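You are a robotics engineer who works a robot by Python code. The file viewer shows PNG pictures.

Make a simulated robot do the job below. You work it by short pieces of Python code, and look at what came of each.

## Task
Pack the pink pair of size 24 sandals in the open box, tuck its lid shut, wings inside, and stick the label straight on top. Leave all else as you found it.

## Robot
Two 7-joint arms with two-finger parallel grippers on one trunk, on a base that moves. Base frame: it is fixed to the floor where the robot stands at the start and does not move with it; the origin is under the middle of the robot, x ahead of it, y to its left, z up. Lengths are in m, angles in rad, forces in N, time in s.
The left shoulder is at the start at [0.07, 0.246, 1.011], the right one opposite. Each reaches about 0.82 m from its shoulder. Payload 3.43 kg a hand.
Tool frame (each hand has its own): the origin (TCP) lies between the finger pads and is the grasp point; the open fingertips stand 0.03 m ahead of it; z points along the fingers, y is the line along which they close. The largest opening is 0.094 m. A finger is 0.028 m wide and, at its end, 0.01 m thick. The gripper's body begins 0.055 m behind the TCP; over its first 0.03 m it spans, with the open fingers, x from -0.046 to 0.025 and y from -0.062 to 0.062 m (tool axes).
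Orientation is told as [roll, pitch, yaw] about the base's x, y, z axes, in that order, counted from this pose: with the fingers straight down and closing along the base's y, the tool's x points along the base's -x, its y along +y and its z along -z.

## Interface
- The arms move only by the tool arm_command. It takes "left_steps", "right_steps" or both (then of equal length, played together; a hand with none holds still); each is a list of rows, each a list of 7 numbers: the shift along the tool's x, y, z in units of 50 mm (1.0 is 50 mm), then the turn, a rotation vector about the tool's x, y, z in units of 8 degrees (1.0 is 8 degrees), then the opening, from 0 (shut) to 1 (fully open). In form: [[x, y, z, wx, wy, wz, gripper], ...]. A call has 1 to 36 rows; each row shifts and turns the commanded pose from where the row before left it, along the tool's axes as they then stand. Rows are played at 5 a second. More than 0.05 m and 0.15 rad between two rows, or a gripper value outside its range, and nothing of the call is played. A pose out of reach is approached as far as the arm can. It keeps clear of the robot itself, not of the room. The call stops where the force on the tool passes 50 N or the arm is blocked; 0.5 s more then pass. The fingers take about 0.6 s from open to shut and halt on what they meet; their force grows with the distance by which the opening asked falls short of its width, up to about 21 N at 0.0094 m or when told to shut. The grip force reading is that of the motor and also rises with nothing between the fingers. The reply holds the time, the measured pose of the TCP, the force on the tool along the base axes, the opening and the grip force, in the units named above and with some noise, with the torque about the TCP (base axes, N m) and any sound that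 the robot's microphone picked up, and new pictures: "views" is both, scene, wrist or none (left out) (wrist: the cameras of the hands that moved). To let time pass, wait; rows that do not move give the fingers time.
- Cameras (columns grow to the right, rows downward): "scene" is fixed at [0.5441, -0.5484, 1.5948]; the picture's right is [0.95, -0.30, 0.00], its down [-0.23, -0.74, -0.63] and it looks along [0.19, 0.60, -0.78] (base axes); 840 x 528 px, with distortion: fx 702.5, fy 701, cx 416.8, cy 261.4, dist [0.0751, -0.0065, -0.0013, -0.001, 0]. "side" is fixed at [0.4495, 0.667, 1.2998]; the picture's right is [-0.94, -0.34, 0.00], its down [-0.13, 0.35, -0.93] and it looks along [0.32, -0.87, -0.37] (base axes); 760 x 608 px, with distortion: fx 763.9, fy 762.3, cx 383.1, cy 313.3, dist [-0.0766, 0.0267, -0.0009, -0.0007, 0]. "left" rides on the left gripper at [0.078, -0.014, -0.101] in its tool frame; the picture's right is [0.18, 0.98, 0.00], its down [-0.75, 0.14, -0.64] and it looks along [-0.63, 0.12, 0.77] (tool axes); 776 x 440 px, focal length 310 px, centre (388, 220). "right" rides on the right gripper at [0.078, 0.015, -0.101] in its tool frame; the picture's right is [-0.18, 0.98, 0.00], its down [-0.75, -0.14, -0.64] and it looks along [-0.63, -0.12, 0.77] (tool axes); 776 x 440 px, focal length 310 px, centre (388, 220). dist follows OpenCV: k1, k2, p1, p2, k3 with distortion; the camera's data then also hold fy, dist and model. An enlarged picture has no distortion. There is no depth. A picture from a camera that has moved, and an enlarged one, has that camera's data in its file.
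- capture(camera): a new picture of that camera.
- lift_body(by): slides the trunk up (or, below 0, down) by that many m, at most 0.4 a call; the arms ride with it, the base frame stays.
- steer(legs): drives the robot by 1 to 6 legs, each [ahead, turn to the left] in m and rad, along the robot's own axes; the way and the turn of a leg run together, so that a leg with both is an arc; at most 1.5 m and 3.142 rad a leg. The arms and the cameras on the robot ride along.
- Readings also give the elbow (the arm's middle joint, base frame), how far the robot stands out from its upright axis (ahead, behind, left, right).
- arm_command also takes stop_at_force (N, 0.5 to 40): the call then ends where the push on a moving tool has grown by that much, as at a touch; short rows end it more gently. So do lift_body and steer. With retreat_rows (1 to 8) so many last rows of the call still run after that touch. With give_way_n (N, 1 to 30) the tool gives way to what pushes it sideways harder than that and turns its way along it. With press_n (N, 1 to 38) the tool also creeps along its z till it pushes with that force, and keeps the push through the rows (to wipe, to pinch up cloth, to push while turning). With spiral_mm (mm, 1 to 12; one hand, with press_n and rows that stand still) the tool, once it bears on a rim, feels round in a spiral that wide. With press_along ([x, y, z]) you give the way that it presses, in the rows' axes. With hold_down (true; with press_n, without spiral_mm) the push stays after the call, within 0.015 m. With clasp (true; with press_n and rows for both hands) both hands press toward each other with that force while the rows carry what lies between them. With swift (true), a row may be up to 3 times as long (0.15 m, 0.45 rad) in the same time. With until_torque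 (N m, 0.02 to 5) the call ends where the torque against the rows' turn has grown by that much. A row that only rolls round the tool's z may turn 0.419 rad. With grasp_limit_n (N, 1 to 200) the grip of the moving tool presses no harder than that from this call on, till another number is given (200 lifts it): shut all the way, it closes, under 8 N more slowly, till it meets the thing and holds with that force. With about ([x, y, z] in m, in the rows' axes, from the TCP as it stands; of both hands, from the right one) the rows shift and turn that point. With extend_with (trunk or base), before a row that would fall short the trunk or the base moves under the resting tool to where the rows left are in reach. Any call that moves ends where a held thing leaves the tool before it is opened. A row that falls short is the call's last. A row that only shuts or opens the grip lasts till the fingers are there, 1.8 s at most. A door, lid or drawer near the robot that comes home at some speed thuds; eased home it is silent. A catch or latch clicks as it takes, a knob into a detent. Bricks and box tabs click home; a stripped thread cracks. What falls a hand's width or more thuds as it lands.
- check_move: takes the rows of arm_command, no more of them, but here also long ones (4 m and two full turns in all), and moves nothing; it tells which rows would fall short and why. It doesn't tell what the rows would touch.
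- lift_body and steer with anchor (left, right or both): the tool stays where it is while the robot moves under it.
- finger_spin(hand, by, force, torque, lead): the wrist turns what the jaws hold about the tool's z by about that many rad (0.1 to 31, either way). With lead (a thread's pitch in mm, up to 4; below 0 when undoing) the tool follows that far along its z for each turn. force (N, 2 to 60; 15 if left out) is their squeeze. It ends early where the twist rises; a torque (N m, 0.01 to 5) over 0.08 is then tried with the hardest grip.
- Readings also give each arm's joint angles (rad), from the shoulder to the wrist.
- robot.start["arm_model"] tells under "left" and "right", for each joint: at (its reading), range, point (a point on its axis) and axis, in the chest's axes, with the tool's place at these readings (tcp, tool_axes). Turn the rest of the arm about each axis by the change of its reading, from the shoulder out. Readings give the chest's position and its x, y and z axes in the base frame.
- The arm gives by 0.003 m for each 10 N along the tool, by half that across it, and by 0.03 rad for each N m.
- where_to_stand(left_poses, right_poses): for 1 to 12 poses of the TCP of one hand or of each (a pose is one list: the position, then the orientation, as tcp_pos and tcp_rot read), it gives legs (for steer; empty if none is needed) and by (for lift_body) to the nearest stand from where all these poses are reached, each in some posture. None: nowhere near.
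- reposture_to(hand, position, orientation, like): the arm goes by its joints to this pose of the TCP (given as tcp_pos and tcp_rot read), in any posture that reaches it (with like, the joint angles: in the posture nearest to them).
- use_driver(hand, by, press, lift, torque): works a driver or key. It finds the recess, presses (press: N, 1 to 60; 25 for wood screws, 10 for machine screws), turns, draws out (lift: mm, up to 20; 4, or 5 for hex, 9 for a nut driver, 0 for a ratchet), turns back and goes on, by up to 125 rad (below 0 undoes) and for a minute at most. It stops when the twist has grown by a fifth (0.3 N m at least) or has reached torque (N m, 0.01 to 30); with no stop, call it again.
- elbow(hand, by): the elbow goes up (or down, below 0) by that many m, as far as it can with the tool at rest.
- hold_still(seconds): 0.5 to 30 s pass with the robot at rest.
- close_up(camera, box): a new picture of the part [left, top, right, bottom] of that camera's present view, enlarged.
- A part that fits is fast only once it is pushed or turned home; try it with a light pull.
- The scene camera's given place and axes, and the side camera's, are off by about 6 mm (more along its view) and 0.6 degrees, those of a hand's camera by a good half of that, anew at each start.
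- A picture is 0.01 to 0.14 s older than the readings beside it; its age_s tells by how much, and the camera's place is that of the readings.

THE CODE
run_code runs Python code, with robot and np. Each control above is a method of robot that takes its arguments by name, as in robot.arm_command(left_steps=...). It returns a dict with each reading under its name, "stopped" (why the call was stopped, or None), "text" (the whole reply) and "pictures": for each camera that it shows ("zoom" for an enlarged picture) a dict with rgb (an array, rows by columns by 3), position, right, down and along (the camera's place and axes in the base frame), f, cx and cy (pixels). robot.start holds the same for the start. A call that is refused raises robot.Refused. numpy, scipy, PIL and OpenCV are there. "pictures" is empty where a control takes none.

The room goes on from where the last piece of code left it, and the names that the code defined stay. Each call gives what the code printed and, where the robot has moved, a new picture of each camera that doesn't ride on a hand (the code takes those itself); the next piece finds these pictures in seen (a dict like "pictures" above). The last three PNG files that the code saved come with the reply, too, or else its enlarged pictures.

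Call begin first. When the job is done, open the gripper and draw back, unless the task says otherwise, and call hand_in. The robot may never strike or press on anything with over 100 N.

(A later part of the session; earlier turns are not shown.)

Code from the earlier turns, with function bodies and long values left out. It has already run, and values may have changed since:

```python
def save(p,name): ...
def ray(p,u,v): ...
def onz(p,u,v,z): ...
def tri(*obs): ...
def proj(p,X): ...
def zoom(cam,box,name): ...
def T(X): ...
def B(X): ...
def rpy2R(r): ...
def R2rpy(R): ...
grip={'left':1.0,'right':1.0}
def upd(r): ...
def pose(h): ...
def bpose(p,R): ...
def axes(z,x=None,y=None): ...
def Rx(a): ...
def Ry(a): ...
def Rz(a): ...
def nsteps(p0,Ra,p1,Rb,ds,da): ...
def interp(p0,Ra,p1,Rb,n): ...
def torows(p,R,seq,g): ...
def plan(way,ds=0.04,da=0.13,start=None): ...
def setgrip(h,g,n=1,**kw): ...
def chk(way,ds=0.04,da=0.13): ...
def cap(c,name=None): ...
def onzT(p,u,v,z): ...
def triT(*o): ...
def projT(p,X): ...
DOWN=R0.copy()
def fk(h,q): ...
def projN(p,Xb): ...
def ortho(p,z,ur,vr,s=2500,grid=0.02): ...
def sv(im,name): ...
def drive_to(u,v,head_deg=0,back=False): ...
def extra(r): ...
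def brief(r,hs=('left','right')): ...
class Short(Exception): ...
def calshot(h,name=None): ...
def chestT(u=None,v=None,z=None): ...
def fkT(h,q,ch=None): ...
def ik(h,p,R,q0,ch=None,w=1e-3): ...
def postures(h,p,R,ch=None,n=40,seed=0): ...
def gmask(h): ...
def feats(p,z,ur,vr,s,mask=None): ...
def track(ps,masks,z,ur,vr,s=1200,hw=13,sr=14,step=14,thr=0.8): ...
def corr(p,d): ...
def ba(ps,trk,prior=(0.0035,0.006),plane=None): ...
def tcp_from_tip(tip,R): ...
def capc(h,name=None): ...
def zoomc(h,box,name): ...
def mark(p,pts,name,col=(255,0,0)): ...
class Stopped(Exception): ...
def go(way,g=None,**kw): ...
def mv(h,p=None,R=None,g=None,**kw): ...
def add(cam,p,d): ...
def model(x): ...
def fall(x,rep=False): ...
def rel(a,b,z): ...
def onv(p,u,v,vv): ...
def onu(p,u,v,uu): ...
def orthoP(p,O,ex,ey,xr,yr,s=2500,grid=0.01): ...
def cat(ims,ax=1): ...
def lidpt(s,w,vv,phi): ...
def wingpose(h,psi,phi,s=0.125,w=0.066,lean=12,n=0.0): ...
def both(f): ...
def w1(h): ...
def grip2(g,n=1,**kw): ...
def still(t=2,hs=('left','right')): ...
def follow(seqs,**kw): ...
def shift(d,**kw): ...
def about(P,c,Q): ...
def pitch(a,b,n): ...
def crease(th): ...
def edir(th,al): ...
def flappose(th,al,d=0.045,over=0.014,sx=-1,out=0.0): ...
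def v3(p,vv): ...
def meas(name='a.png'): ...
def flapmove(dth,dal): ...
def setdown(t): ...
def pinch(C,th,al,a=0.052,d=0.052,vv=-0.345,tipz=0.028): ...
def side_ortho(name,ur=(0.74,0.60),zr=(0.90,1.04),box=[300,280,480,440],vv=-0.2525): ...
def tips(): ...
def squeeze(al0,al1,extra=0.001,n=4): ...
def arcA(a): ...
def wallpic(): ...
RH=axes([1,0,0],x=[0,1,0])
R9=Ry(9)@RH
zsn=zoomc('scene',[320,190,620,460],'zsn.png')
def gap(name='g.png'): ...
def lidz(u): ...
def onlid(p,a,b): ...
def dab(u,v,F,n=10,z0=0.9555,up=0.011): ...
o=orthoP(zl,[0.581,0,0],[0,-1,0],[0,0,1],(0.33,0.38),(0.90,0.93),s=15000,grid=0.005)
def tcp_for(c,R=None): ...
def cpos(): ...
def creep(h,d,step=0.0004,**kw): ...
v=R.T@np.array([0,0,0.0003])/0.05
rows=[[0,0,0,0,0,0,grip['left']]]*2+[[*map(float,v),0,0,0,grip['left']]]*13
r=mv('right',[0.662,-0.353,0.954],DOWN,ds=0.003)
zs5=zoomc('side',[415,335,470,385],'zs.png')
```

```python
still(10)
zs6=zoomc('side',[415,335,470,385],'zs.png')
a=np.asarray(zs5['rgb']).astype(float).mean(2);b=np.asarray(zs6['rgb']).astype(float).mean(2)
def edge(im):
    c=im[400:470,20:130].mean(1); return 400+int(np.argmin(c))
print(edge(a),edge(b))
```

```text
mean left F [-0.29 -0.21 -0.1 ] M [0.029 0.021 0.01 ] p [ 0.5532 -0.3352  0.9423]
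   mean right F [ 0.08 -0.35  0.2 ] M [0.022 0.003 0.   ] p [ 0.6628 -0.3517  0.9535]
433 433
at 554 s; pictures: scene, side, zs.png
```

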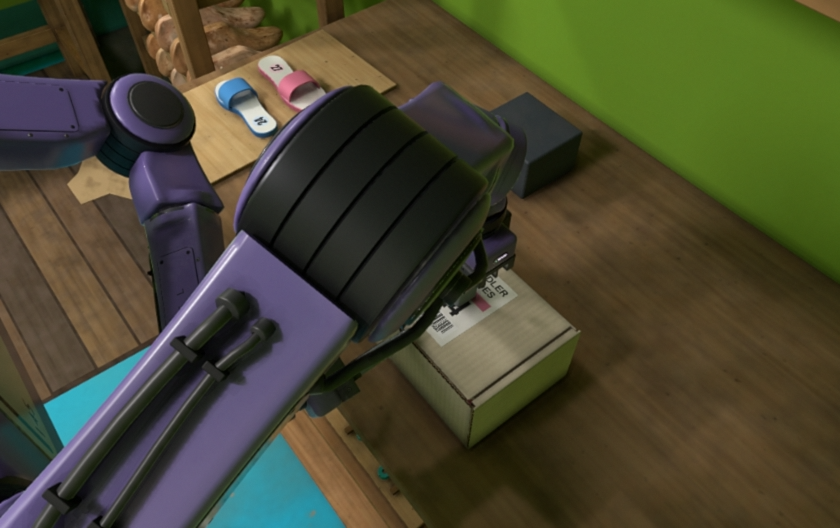

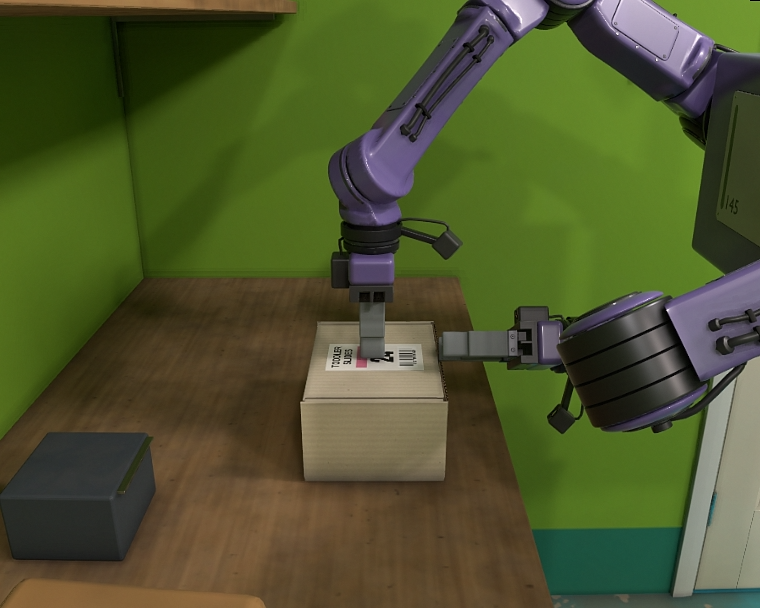

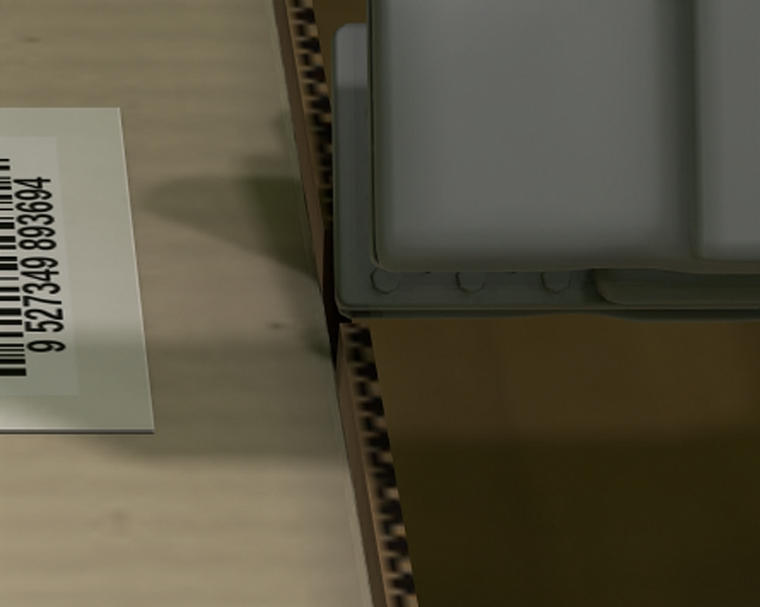

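```python
def sdab(F,n=10,pre=2.0):
    r=upd(robot.arm_command(right_steps=[[0,0,0,0,0,0,0.0]]*8,press_n=pre)); brief(r,['right'])
    r=upd(robot.arm_command(right_steps=[[0,0,0,0,0,0,0.0]]*n,left_steps=[[0,0,0,0,0,0,grip['left']]]*n,press_n=F)); brief(r)
    print('   means',r.get('left_mean force'),r.get('right_mean force'),cpos())
    z=zoomc('side',[305,305,465,395],'zs_p.png')
    pl_,_=pose('left')
    # unload: right first by a little, then both
    r=shift({'right':[0,0,0.001],'left':[-0.0005,0,0]})
    r=shift({'right':[0,0,0.003],'left':[-0.003,0,0]})
    r=shift({'right':[0,0,0.008]})
    print(cpos())
sdab(6)
zs6=zoomc('side',[415,335,470,385],'zs.png')
zsB=zoomc('side',[305,305,465,395],'zs2.png')
```

```text
t 555.8 stopped: None [] chest z 1.191
  right p [ 0.6625 -0.3519  0.9507] z [-0.     0.003 -1.   ] x [-1. -0.  0.] F [ 1.2 -0.5  1.8] M [ 0.    0.   -0.01] w 0.0001 gf 15.1 elb [ 0.44 -0.51  1.35]
t 558.0 stopped: None [] chest z 1.1911
  left p [ 0.5579 -0.3352  0.9423] z [ 1.    -0.004 -0.006] x [-0.004  0.502 -0.865] F [-4.5 -0.1 -1.1] M [-0.05  0.13 -0.1 ] w 0.0402 gf 0.3 elb [ 0.47 -0.04  1.07]
  right p [ 0.6633 -0.3507  0.9493] z [ 0.011  0.004 -1.   ] x [-1.    -0.    -0.011] F [ 3.5 -1.7  5.1] M [-0.03 -0.15  0.02] w 0.0001 gf 16.0 elb [ 0.44 -0.51  1.34]
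   means [-2.58, -0.54, -1.33] [1.83, -0.32, 3.96] [ 0.5876 -0.3543  0.9149]
t 558.5 stopped: None [] chest z 1.191
  right p [ 0.6634 -0.3503  0.9492] z [ 0.009  0.004 -1.   ] x [-1.    -0.    -0.009] F [2.4 1.3 3.4] M [-0.   -0.12  0.03] w 0.0001 gf 15.9 elb [ 0.44 -0.51  1.34]
  left p [ 0.5583 -0.3346  0.9412] z [ 1.    -0.006 -0.007] x [-0.003  0.499 -0.866] F [-2.1  0.1 -1.9] M [ 0.02  0.14 -0.04] w 0.0403 gf 0.8 elb [ 0.47 -0.04  1.07]
t 560.0 stopped: None [] chest z 1.1909
  right p [ 0.6636 -0.3508  0.9502] z [-0.     0.004 -1.   ] x [-1. -0.  0.] F [0.2 0.6 0.5] M [-0.01  0.04  0.  ] w 0.0001 gf 15.6 elb [ 0.44 -0.51  1.35]
  left p [ 0.5574 -0.3342  0.9408] z [ 1.    -0.004 -0.003] x [-0.     0.5   -0.866] F [0.6 1.2 0.5] M [ 0.01 -0.03 -0.01] w 0.04 gf 0.1 elb [ 0.46 -0.03  1.06]
t 560.8 stopped: None [] chest z 1.1909
  right p [ 0.6619 -0.3503  0.9593] z [-0.     0.004 -1.   ] x [-1. -0.  0.] F [-0.6 -0.2  0. ] M [-0.02  0.02 -0.01] w 0.0001 gf 15.5 elb [ 0.44 -0.51  1.35]
[ 0.5865 -0.3533  0.9152]
at 561 s; pictures: scene, side, zs_p.png, zs.png, zs2.png
```

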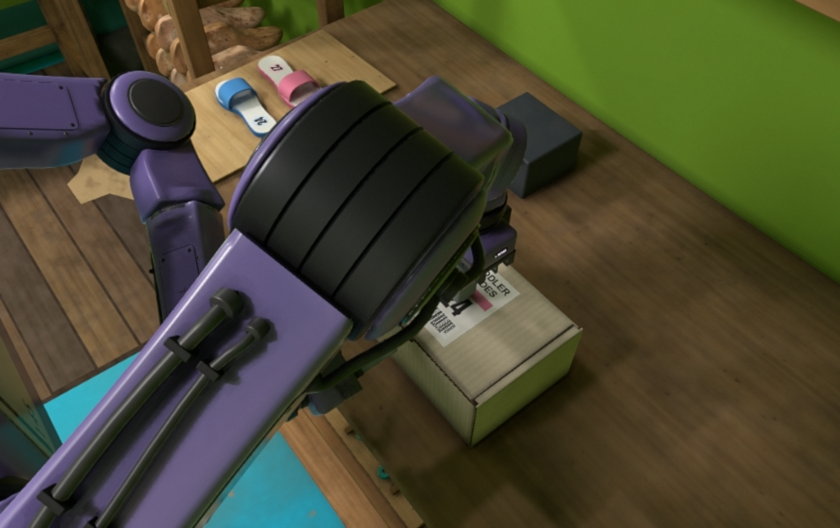

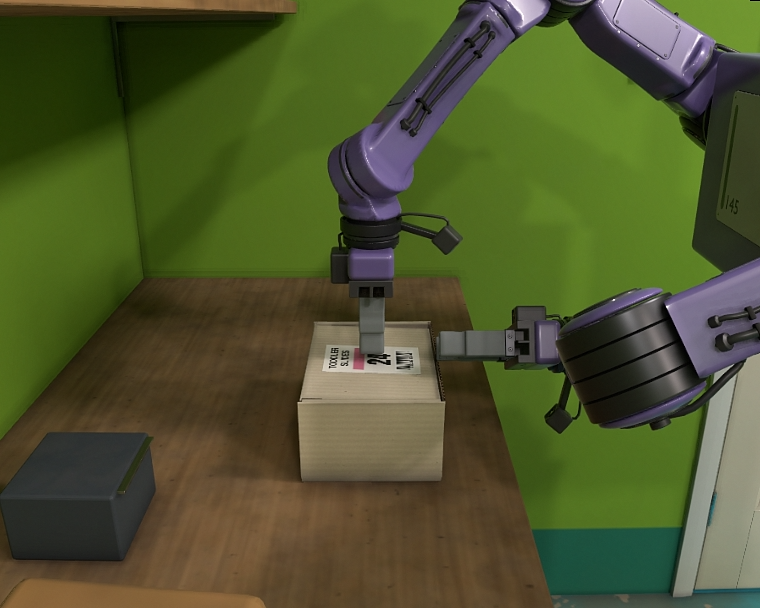

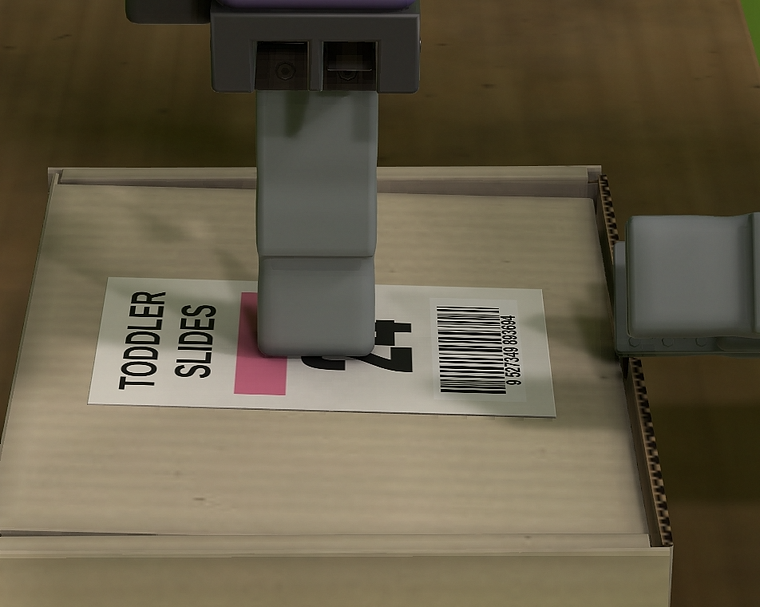

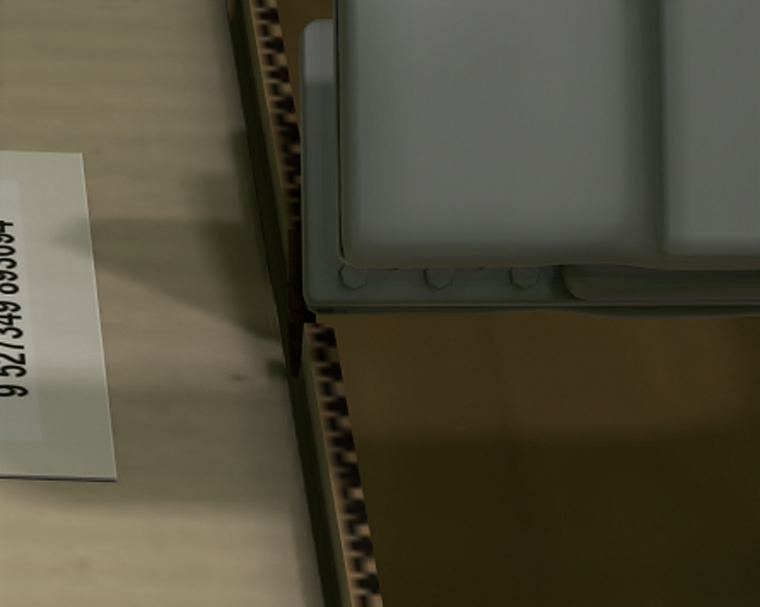

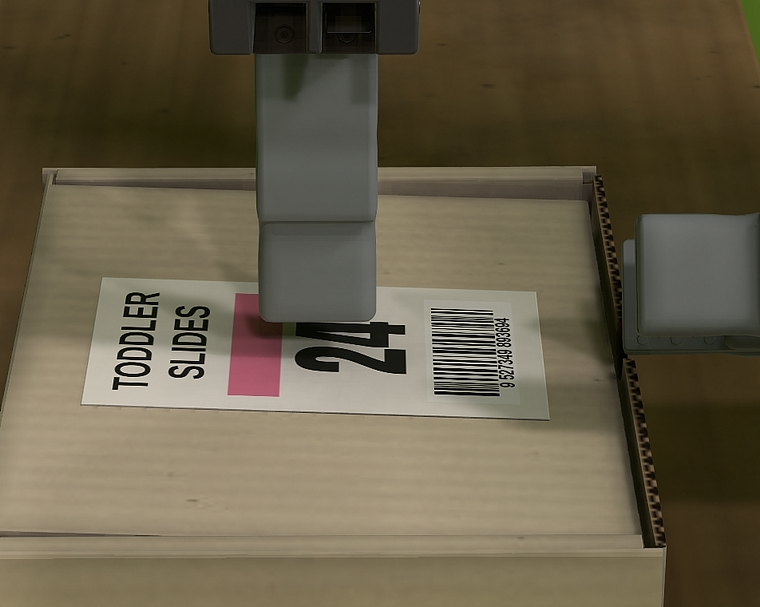

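```python
r=mv('right',[0.7445,-0.353,0.962],DOWN,ds=0.012)
r=mv('right',[0.7445,-0.353,0.954],DOWN,ds=0.003)
r=upd(robot.arm_command(right_steps=[[0,0,0,0,0,0,0.0]]*10,press_n=6,hold_down=True)); brief(r,['right'])
r=creep('left',[-0.002,-0.0008,0],step=0.0007)
r=creep('left',[0,0,-0.0035],step=0.0007)
print(cpos())
zs=zoomc('side',[280,300,400,400],'zs2.png')
zs6=zoomc('side',[415,335,470,385],'zs.png')
zl=zoomc('left',[305,120,370,175],'zl.png')
```

```text
t 562.8 stopped: None [] chest z 1.1909
  right p [ 0.7444 -0.353   0.9599] z [-0.002  0.006 -1.   ] x [-1.    -0.     0.002] F [ 0.6 -0.2  1. ] M [-0.   -0.01  0.04] w 0.0001 gf 16.0 elb [ 0.47 -0.49  1.28]
t 563.7 stopped: None [] chest z 1.1909
  right p [ 0.7456 -0.3543  0.9545] z [ 0.001 -0.009 -1.   ] x [-1.     0.001 -0.001] F [-0.1 -0.3 -0.2] M [-0.02  0.03  0.02] w 0.0001 gf 15.8 elb [ 0.47 -0.49  1.28]
t 565.9 stopped: None [] chest z 1.1913
  right p [ 0.7449 -0.3536  0.9508] z [ 0.001 -0.007 -1.   ] x [-1.     0.001 -0.001] F [ 0.8 -0.3  4.7] M [-0.    0.02  0.03] w 0.0001 gf 16.1 elb [ 0.47 -0.49  1.28]
t 567.1 stopped: None [] chest z 1.1913
  left p [ 0.5544 -0.3355  0.9418] z [ 1.    -0.004 -0.002] x [ 0.001  0.501 -0.865] F [-0.1 -0.4 -0.9] M [0.03 0.01 0.02] w 0.04 gf 0.0 elb [ 0.47 -0.04  1.06]
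  right p [ 0.7449 -0.3536  0.9507] z [ 0.001 -0.007 -1.   ] x [-1.     0.001 -0.001] F [-1.3 -1.1  6.5] M [ 0.    0.06 -0.01] w 0.0001 gf 15.9 elb [ 0.47 -0.49  1.28]
t 569.0 stopped: None [] chest z 1.1913
  left p [ 0.5549 -0.3344  0.9381] z [ 1.    -0.001 -0.001] x [-0.     0.498 -0.867] F [ 0.8  1.  -0.6] M [-0.01  0.01  0.  ] w 0.04 gf 0.0 elb [ 0.46 -0.04  1.06]
  right p [ 0.7449 -0.3536  0.9507] z [ 0.001 -0.009 -1.   ] x [-1.     0.001 -0.001] F [ 0.2 -0.6  6.6] M [0.04 0.08 0.01] w 0.0001 gf 15.3 elb [ 0.47 -0.49  1.28]
[ 0.5849 -0.3534  0.911 ]
at 569 s; pictures: scene, side, zs2.png, zs.png, zl.png
```

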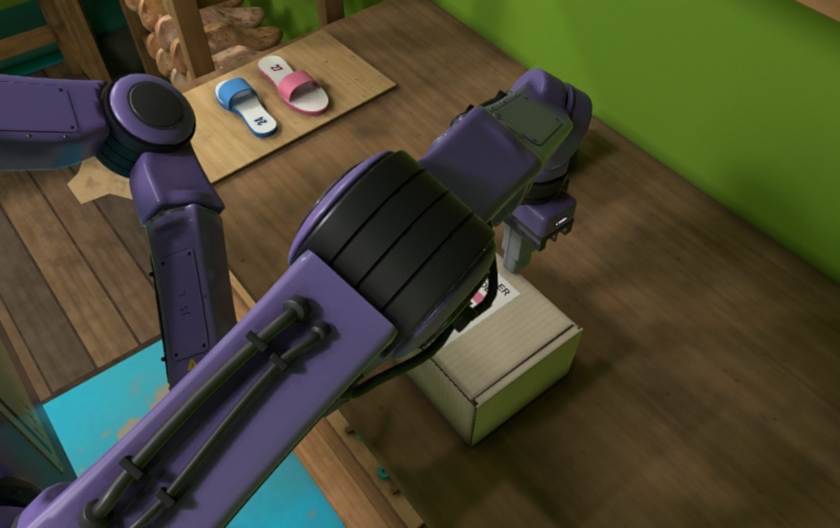

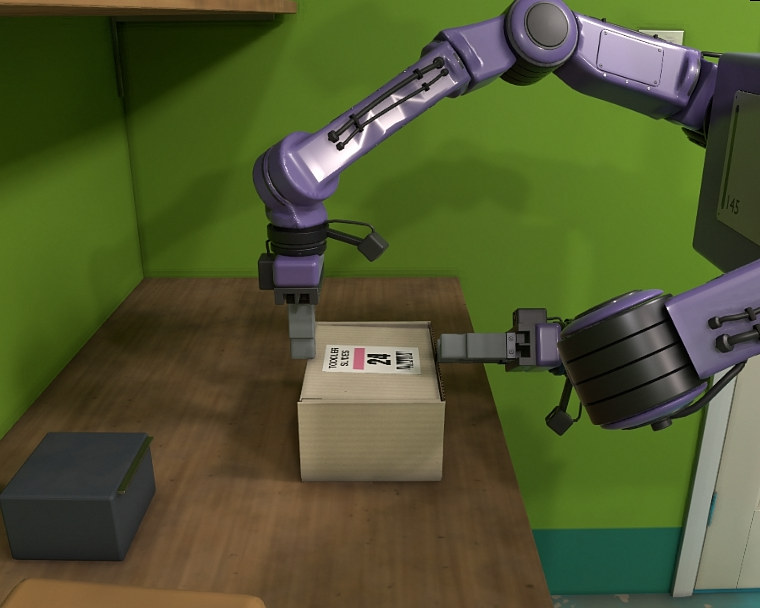

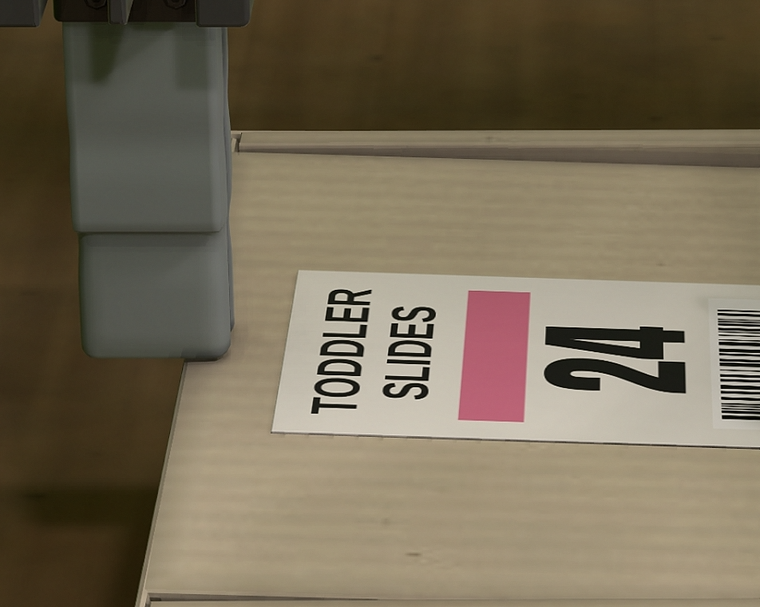

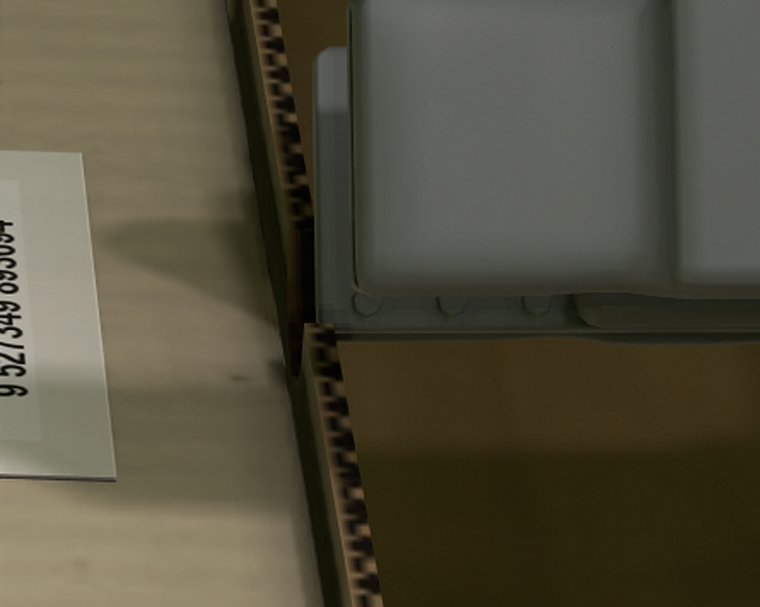

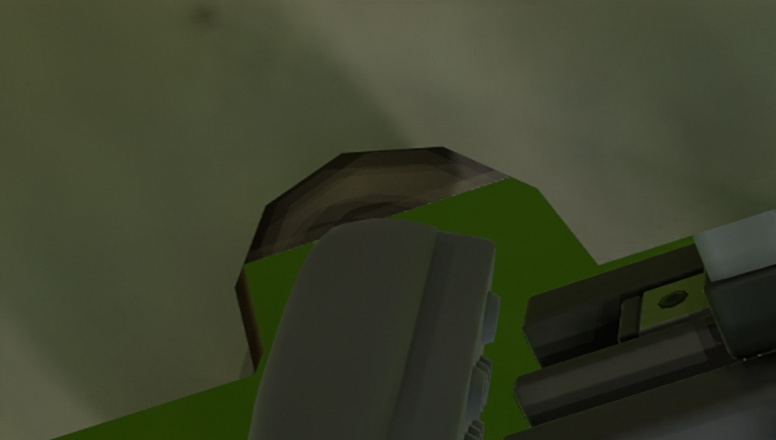

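```python
rows=[[0,0,0,0,0,0,grip['left']]]*10+[[*map(float,v),0,0,0,grip['left']]]*24
r=upd(robot.arm_command(left_steps=rows,press_n=3)); brief(r)
print(cpos())
zs3=zoomc('side',[415,335,470,385],'zs.png')
zs=zoomc('side',[305,305,465,395],'zs2.png')
```

```text
t 575.9 stopped: None [] chest z 1.1913
  left p [ 0.5595 -0.3364  0.9459] z [ 1.    -0.003 -0.005] x [-0.003  0.499 -0.866] F [-3.2 -0.6 -1.3] M [ 0.    0.16 -0.1 ] w 0.0403 gf 0.8 elb [ 0.47 -0.04  1.07]
  right p [ 0.7461 -0.3532  0.9514] z [ 0.006 -0.007 -1.   ] x [-1.     0.002 -0.006] F [3.  1.2 5.3] M [-0.03  0.03 -0.02] w 0.0001 gf 15.0 elb [ 0.47 -0.49  1.28]
[ 0.5893 -0.3554  0.9186]
at 576 s; pictures: scene, side, zs.png, zs2.png
```

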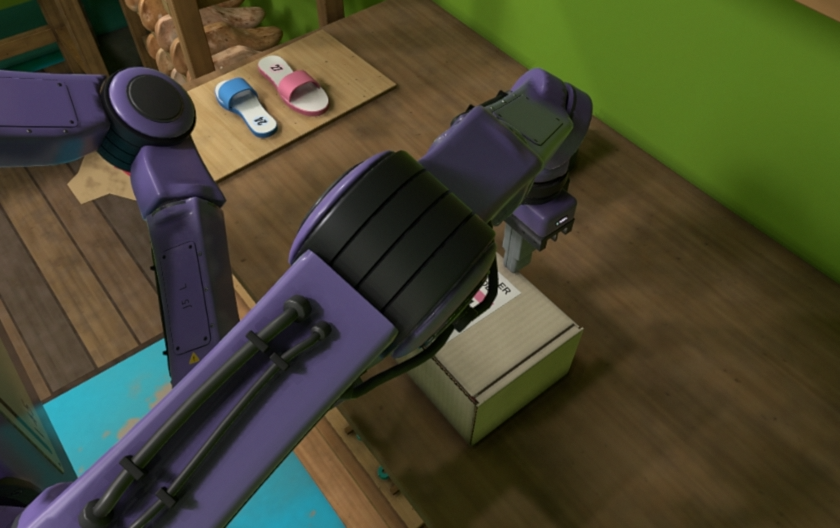

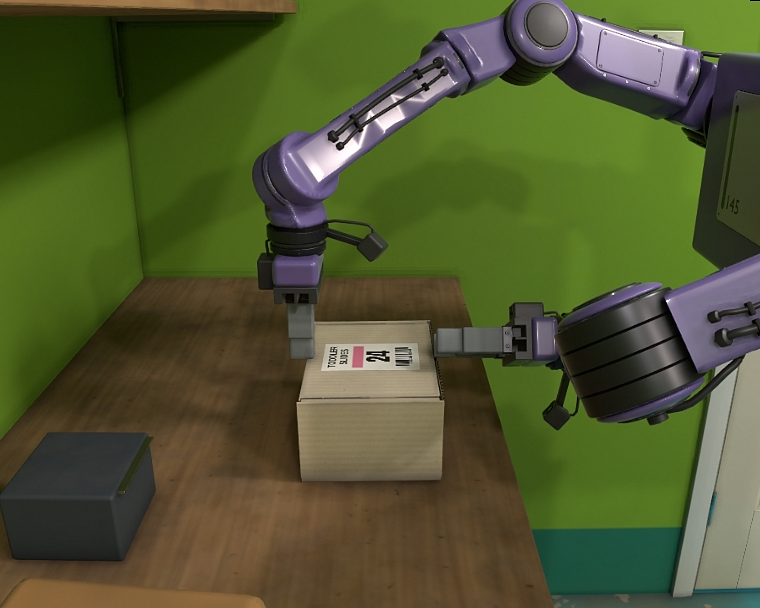

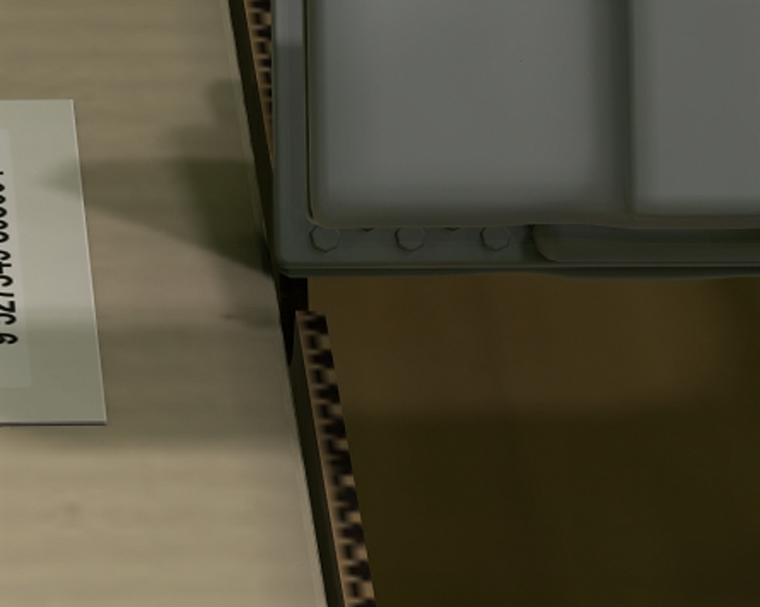

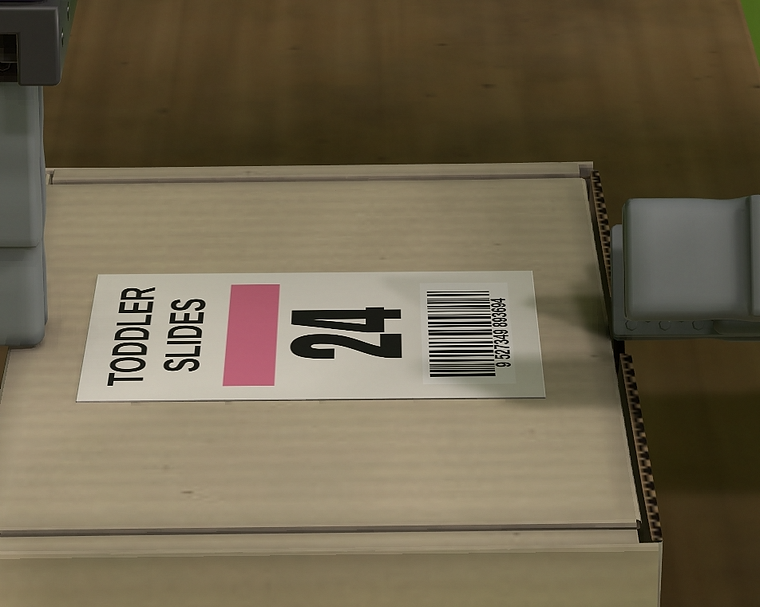

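```python
r=creep('left',[-0.005,0,0],step=0.0008)
r=shift({'left':[-0.025,0,0]})
r=shift({'right':[0,0,0.014]})
still(2)
zs5=zoomc('side',[415,335,470,385],'zs.png')
zsA=zoomc('side',[305,305,465,395],'zs2.png')
print(edge(np.asarray(zs5['rgb']).astype(float).mean(2)[:,:]) )
```

```text
t 577.7 stopped: None [] chest z 1.1913
  left p [ 0.5538 -0.336   0.9461] z [ 1.    -0.003 -0.002] x [ 0.     0.501 -0.865] F [ 0.2 -0.7  0.1] M [-0.02 -0.02 -0.02] w 0.0399 gf 0.0 elb [ 0.47 -0.04  1.07]
  right p [ 0.744  -0.3549  0.9509] z [ 0.002 -0.007 -1.   ] x [-1.     0.002 -0.002] F [ 0.1 -0.   6.7] M [ 0.02  0.06 -0.01] w 0.0001 gf 15.8 elb [ 0.47 -0.49  1.28]
t 579.6 stopped: None [] chest z 1.1913
  left p [ 0.5296 -0.3351  0.9469] z [ 1.    -0.002 -0.   ] x [ 0.001  0.498 -0.867] F [ 0.6 -0.7  0.5] M [0.02 0.02 0.05] w 0.0399 gf 0.1 elb [ 0.45 -0.03  1.05]
t 580.9 stopped: None [] chest z 1.1908
  right p [ 0.7443 -0.3525  0.9613] z [ 0.002 -0.007 -1.   ] x [-1.     0.002 -0.002] F [-0.1  1.1  0.5] M [0.01 0.03 0.01] w 0.0001 gf 16.3 elb [ 0.47 -0.49  1.28]
   mean left F [ 0.02 -0.54 -0.3 ] M [-0.015  0.016 -0.03 ] p [ 0.5301 -0.3353  0.9468]
   mean right F [-0.24  0.51  0.2 ] M [-0.022 -0.003 -0.01 ] p [ 0.7443 -0.3525  0.9613]
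429
at 583 s; pictures: scene, side, zs.png, zs2.png
```

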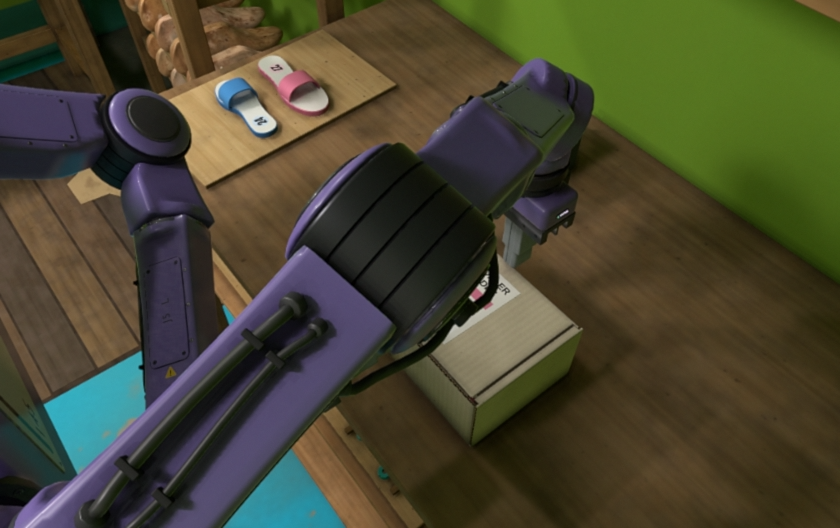

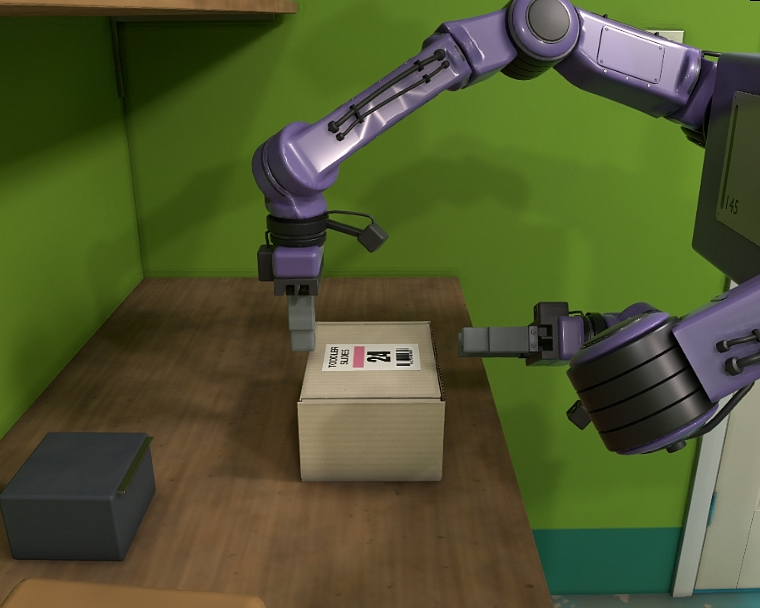

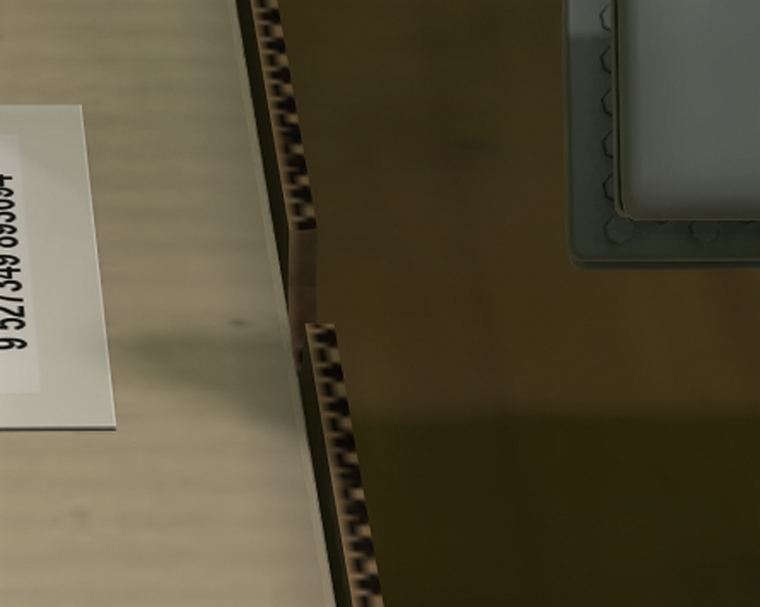

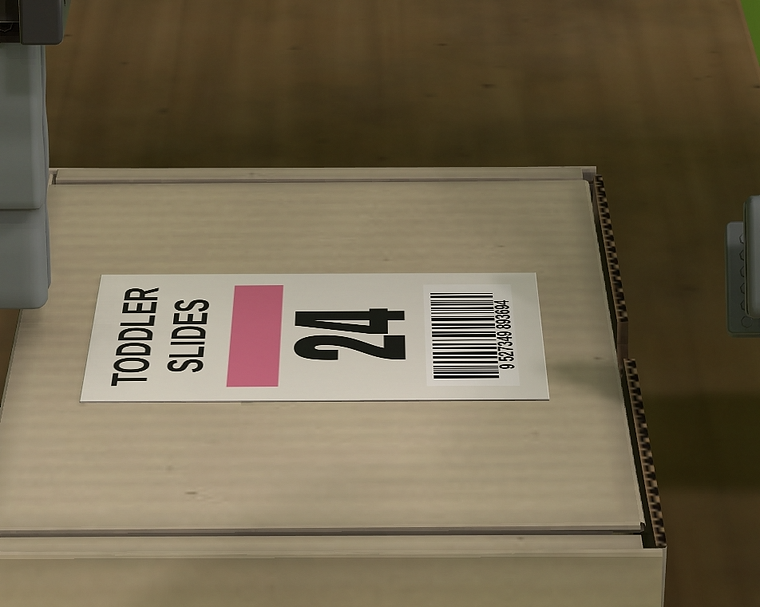

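```python
way={'left':[([0.53,-0.30,0.97],Rx(-30)@RH),([0.54,-0.18,1.0],R9)]}
chk(way); r=go(way,ds=0.015)
r=mv('right',[0.625,-0.353,0.962],DOWN,ds=0.014)
r=mv('right',[0.625,-0.353,0.9545],DOWN,ds=0.003)
def lidpx():
    z=zoomc('side',[415,335,470,385],'zs.png'); im=np.asarray(z['rgb']).astype(float).mean(2)
    c=im[400:520,85:110].mean(1); return 400+int(np.argmin(c))
print(lidpx())
for i in range(7):
    r=upd(robot.arm_command(right_steps=[[0,0,0.0004/0.05,0,0,0,0.0]]*2+[[0,0,0,0,0,0,0.0]]*3))
    e=lidpx(); print(pose('right')[0],r.get('right_mean force'),e)
    if e>=436: break
still(1,('right',))
zp=zoomc('side',[305,305,465,395],'zs_p.png')
r=shift({'right':[0,0,0.015]})
print(lidpx())
```

```text
every row is in reach
t 586.4 stopped: None [] chest z 1.1885
  left p [ 0.5392 -0.1789  0.9995] z [ 0.987 -0.001 -0.159] x [ 0.001  1.    -0.001] F [ 0.1 -0.1 -0.8] M [-0.    0.02  0.03] w 0.0399 gf 0.1 elb [0.47 0.07 1.22]
t 588.8 stopped: None [] chest z 1.1913
  right p [ 0.6253 -0.356   0.9624] z [-0.001  0.008 -1.   ] x [-1.    -0.001  0.001] F [ 1.  -0.2  0.4] M [-0.03  0.   -0.02] w 0.0001 gf 15.5 elb [ 0.42 -0.51  1.37]
t 589.7 stopped: None [] chest z 1.1913
  right p [ 0.6246 -0.3533  0.9565] z [-0.001 -0.005 -1.   ] x [-1.    -0.002  0.001] F [ 0.2  0.  -0.4] M [ 0.04 -0.    0.  ] w 0.0001 gf 16.1 elb [ 0.43 -0.5   1.37]
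429
[ 0.6238 -0.3537  0.9537] [0.19, -0.26, -0.07] 429
[ 0.6254 -0.3524  0.9523] [-0.19, -0.18, -0.12] 429
[ 0.6254 -0.3523  0.9521] [-0.04, -0.12, 0.03] 429
[ 0.6241 -0.3527  0.9516] [-0.15, 0.15, 1.14] 435
[ 0.6237 -0.3515  0.95  ] [-0.01, -0.29, 1.32] 445
   mean right F [-0.63 -0.84  2.4 ] M [ 0.005 -0.044  0.   ] p [ 0.6237 -0.3515  0.95  ]
t 597.6 stopped: None [] chest z 1.1913
  right p [ 0.6236 -0.3526  0.9645] z [-0.001 -0.004 -1.   ] x [-1.    -0.002  0.001] F [0.  0.6 0.8] M [-0.01  0.04 -0.02] w 0.0001 gf 15.6 elb [ 0.42 -0.5   1.38]
446
at 598 s; pictures: scene, side, zs_p.png, zs.png
```

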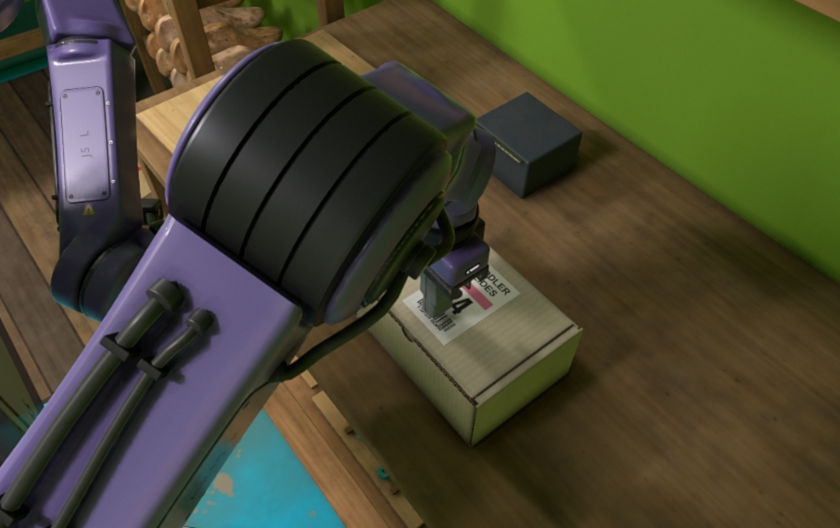

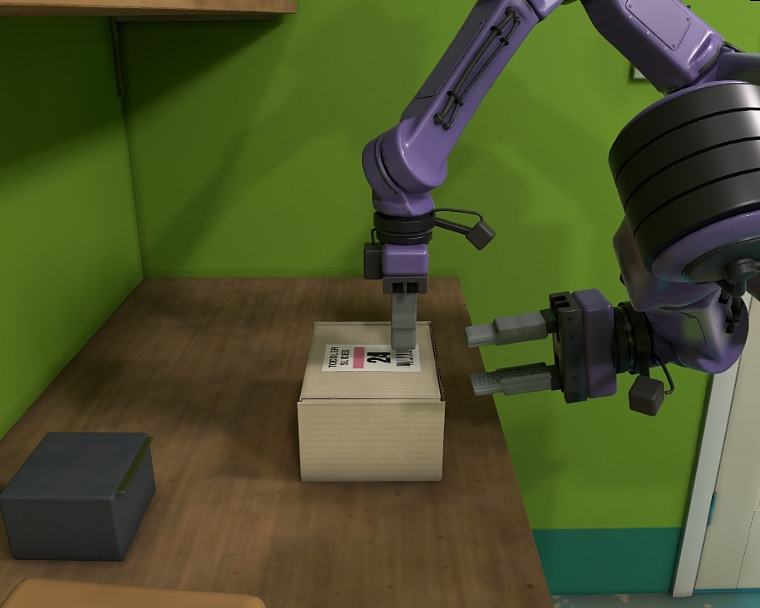

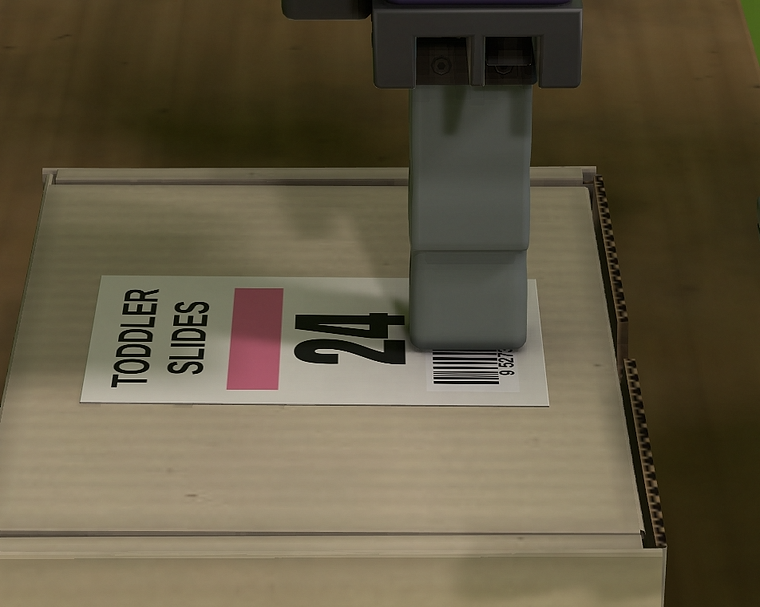

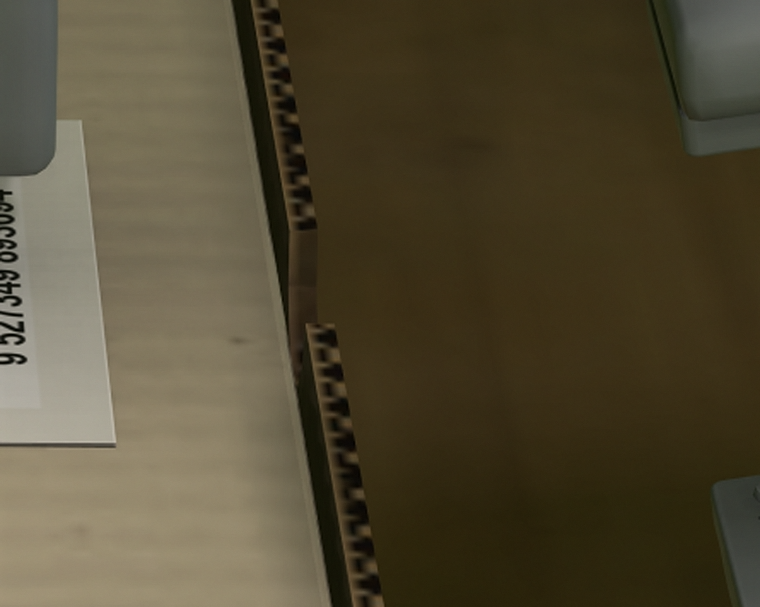

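```python
r=go({'right':[([0.64,-0.37,1.04],DOWN)]},ds=0.015)
setgrip('right',1.0)
way={'right':[([0.64,-0.50,1.07],Rz(10)@DOWN),([0.60,-0.62,1.08],Rz(20)@DOWN)]}
chk(way); r=go(way,ds=0.02)
setgrip('left',1.0)
way={'left':[([0.55,-0.08,1.07],Ry(20)@RH)]}
chk(way); r=go(way,ds=0.02)
still(10)
print(lidpx())
zsn=zoomc('scene',[320,190,620,460],'zsn.png')
o=ortho(zsn,0.9208,(0.56,0.77),(-0.49,-0.22),s=4000,grid=0.02); sv(o,'o.png')
zsA=zoomc('side',[270,300,480,495],'zs2.png')
```

```text
t 599.3 stopped: None [] chest z 1.1918
  right p [ 0.6401 -0.3693  1.0412] z [-0.001 -0.004 -1.   ] x [-1.    -0.002  0.001] F [ 0.8 -0.4 -0.6] M [0.03 0.01 0.  ] w 0.0001 gf 16.0 elb [ 0.4  -0.53  1.4 ]
t 600.0 stopped: None [] chest z 1.1918
  right p [ 0.6405 -0.3689  1.0412] z [ 0.004  0.001 -1.   ] x [-1.    -0.002 -0.004] F [ 1.4  0.1 -0.5] M [ 0.01 -0.   -0.03] w 0.0941 gf 0.0 elb [ 0.4  -0.53  1.4 ]
every row is in reach
t 603.4 stopped: None [] chest z 1.1909
  right p [ 0.6005 -0.6208  1.0785] z [ 0.     0.002 -1.   ] x [-0.94  -0.341 -0.001] F [-0.4 -0.2 -0.6] M [-0.   -0.01  0.01] w 0.0941 gf 0.0 elb [ 0.3 -0.7  1.4]
t 604.1 stopped: None [] chest z 1.1909
  left p [ 0.5393 -0.179   0.9993] z [ 0.988  0.001 -0.156] x [-0.001  1.    -0.003] F [ 0.1  0.3 -1.1] M [ 0.01 -0.   -0.01] w 0.0939 gf 0.0 elb [0.47 0.07 1.22]
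left hand would fall short: row 1 (row 1: joint 4 at its end (1 is at the shoulder); short by 0.112 m and 0.175 rad; the last pose is in reach with the trunk moved by -0.25 m; with extend_with the robot looks for a place from which the rows are in reach)
Traceback (most recent call last):
  File "code132", line 7, in <module>
    chk(way); r=go(way,ds=0.02)
                ~~^^^^^^^^^^^^^
  File "code19", line 4, in go
    r=_go(way,g,**kw)
  File "code11", line 17, in go
    if 'would fall short' in c['text']: raise Short(c['text'])
                                        ^^^^^^^^^^^^^^^^^^^^^^
Short: left hand would fall short: row 1, 2, 3, 4, 5, 6, 7 (row 1: joint 4 at its end (1 is at the shoulder); short by 0.007 m and 0.017 rad; the last pose is in reach with the trunk moved by -0.25 m; with extend_with the robot looks for a place from which the rows are in reach)
at 604 s; pictures: scene, side
```

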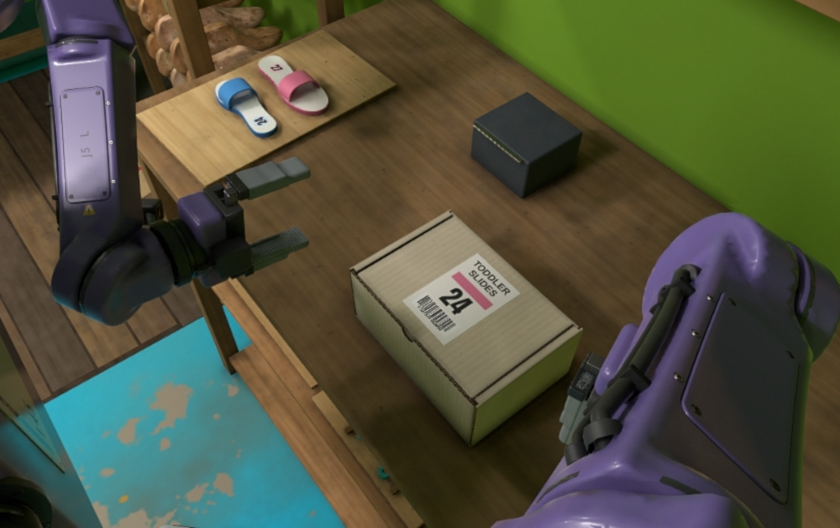

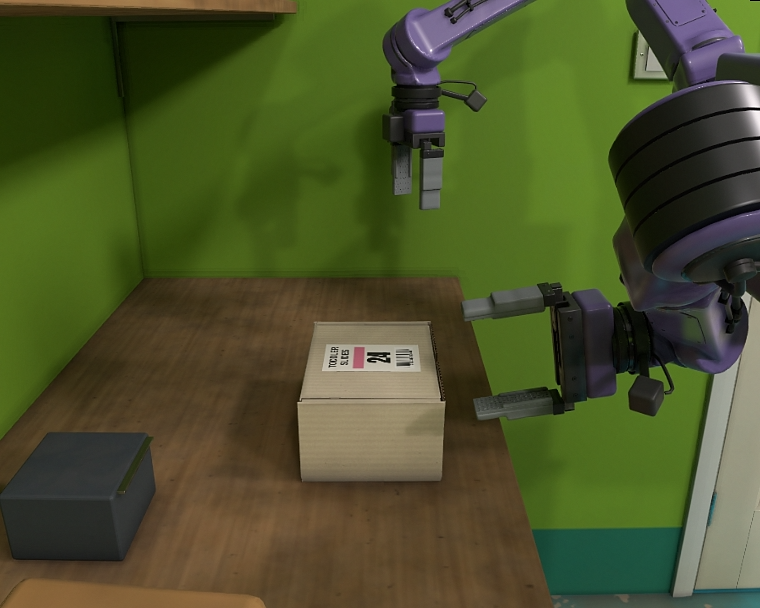

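```python
for tgt,Rt in [([0.66,-0.05,1.06],Ry(15)@RH),([0.68,-0.05,1.05],R9),([0.62,-0.02,1.0],R9)]:
    way={'left':[([0.60,-0.14,1.01],R9),(tgt,Rt)]}
    c=chk(way)
    if 'short' not in c['text']: break
r=go(way,ds=0.02)
still(10)
print(lidpx())
zsn=zoomc('scene',[320,190,620,460],'zsn.png')
o=ortho(zsn,0.9208,(0.56,0.77),(-0.49,-0.22),s=4000,grid=0.02); sv(o,'o.png')
zsA=zoomc('side',[270,300,480,495],'zs2.png')
```

```text
every row is in reach
t 606.8 stopped: None [] chest z 1.1909
  left p [ 0.6606 -0.051   1.0596] z [ 0.966 -0.001 -0.257] x [0.002 1.    0.002] F [-0.5 -0.6  0.3] M [ 0.01 -0.01 -0.01] w 0.0939 gf 0.1 elb [0.36 0.11 1.38]
   mean left F [ 0.1   0.28 -0.4 ] M [0. 0. 0.] p [ 0.6607 -0.0513  1.0594]
   mean right F [-0.35 -0.08  0.1 ] M [ 0.032 -0.001  0.04 ] p [ 0.6006 -0.6206  1.0786]
446
at 617 s; pictures: scene, side, zsn.png, o.png, zs2.png
```

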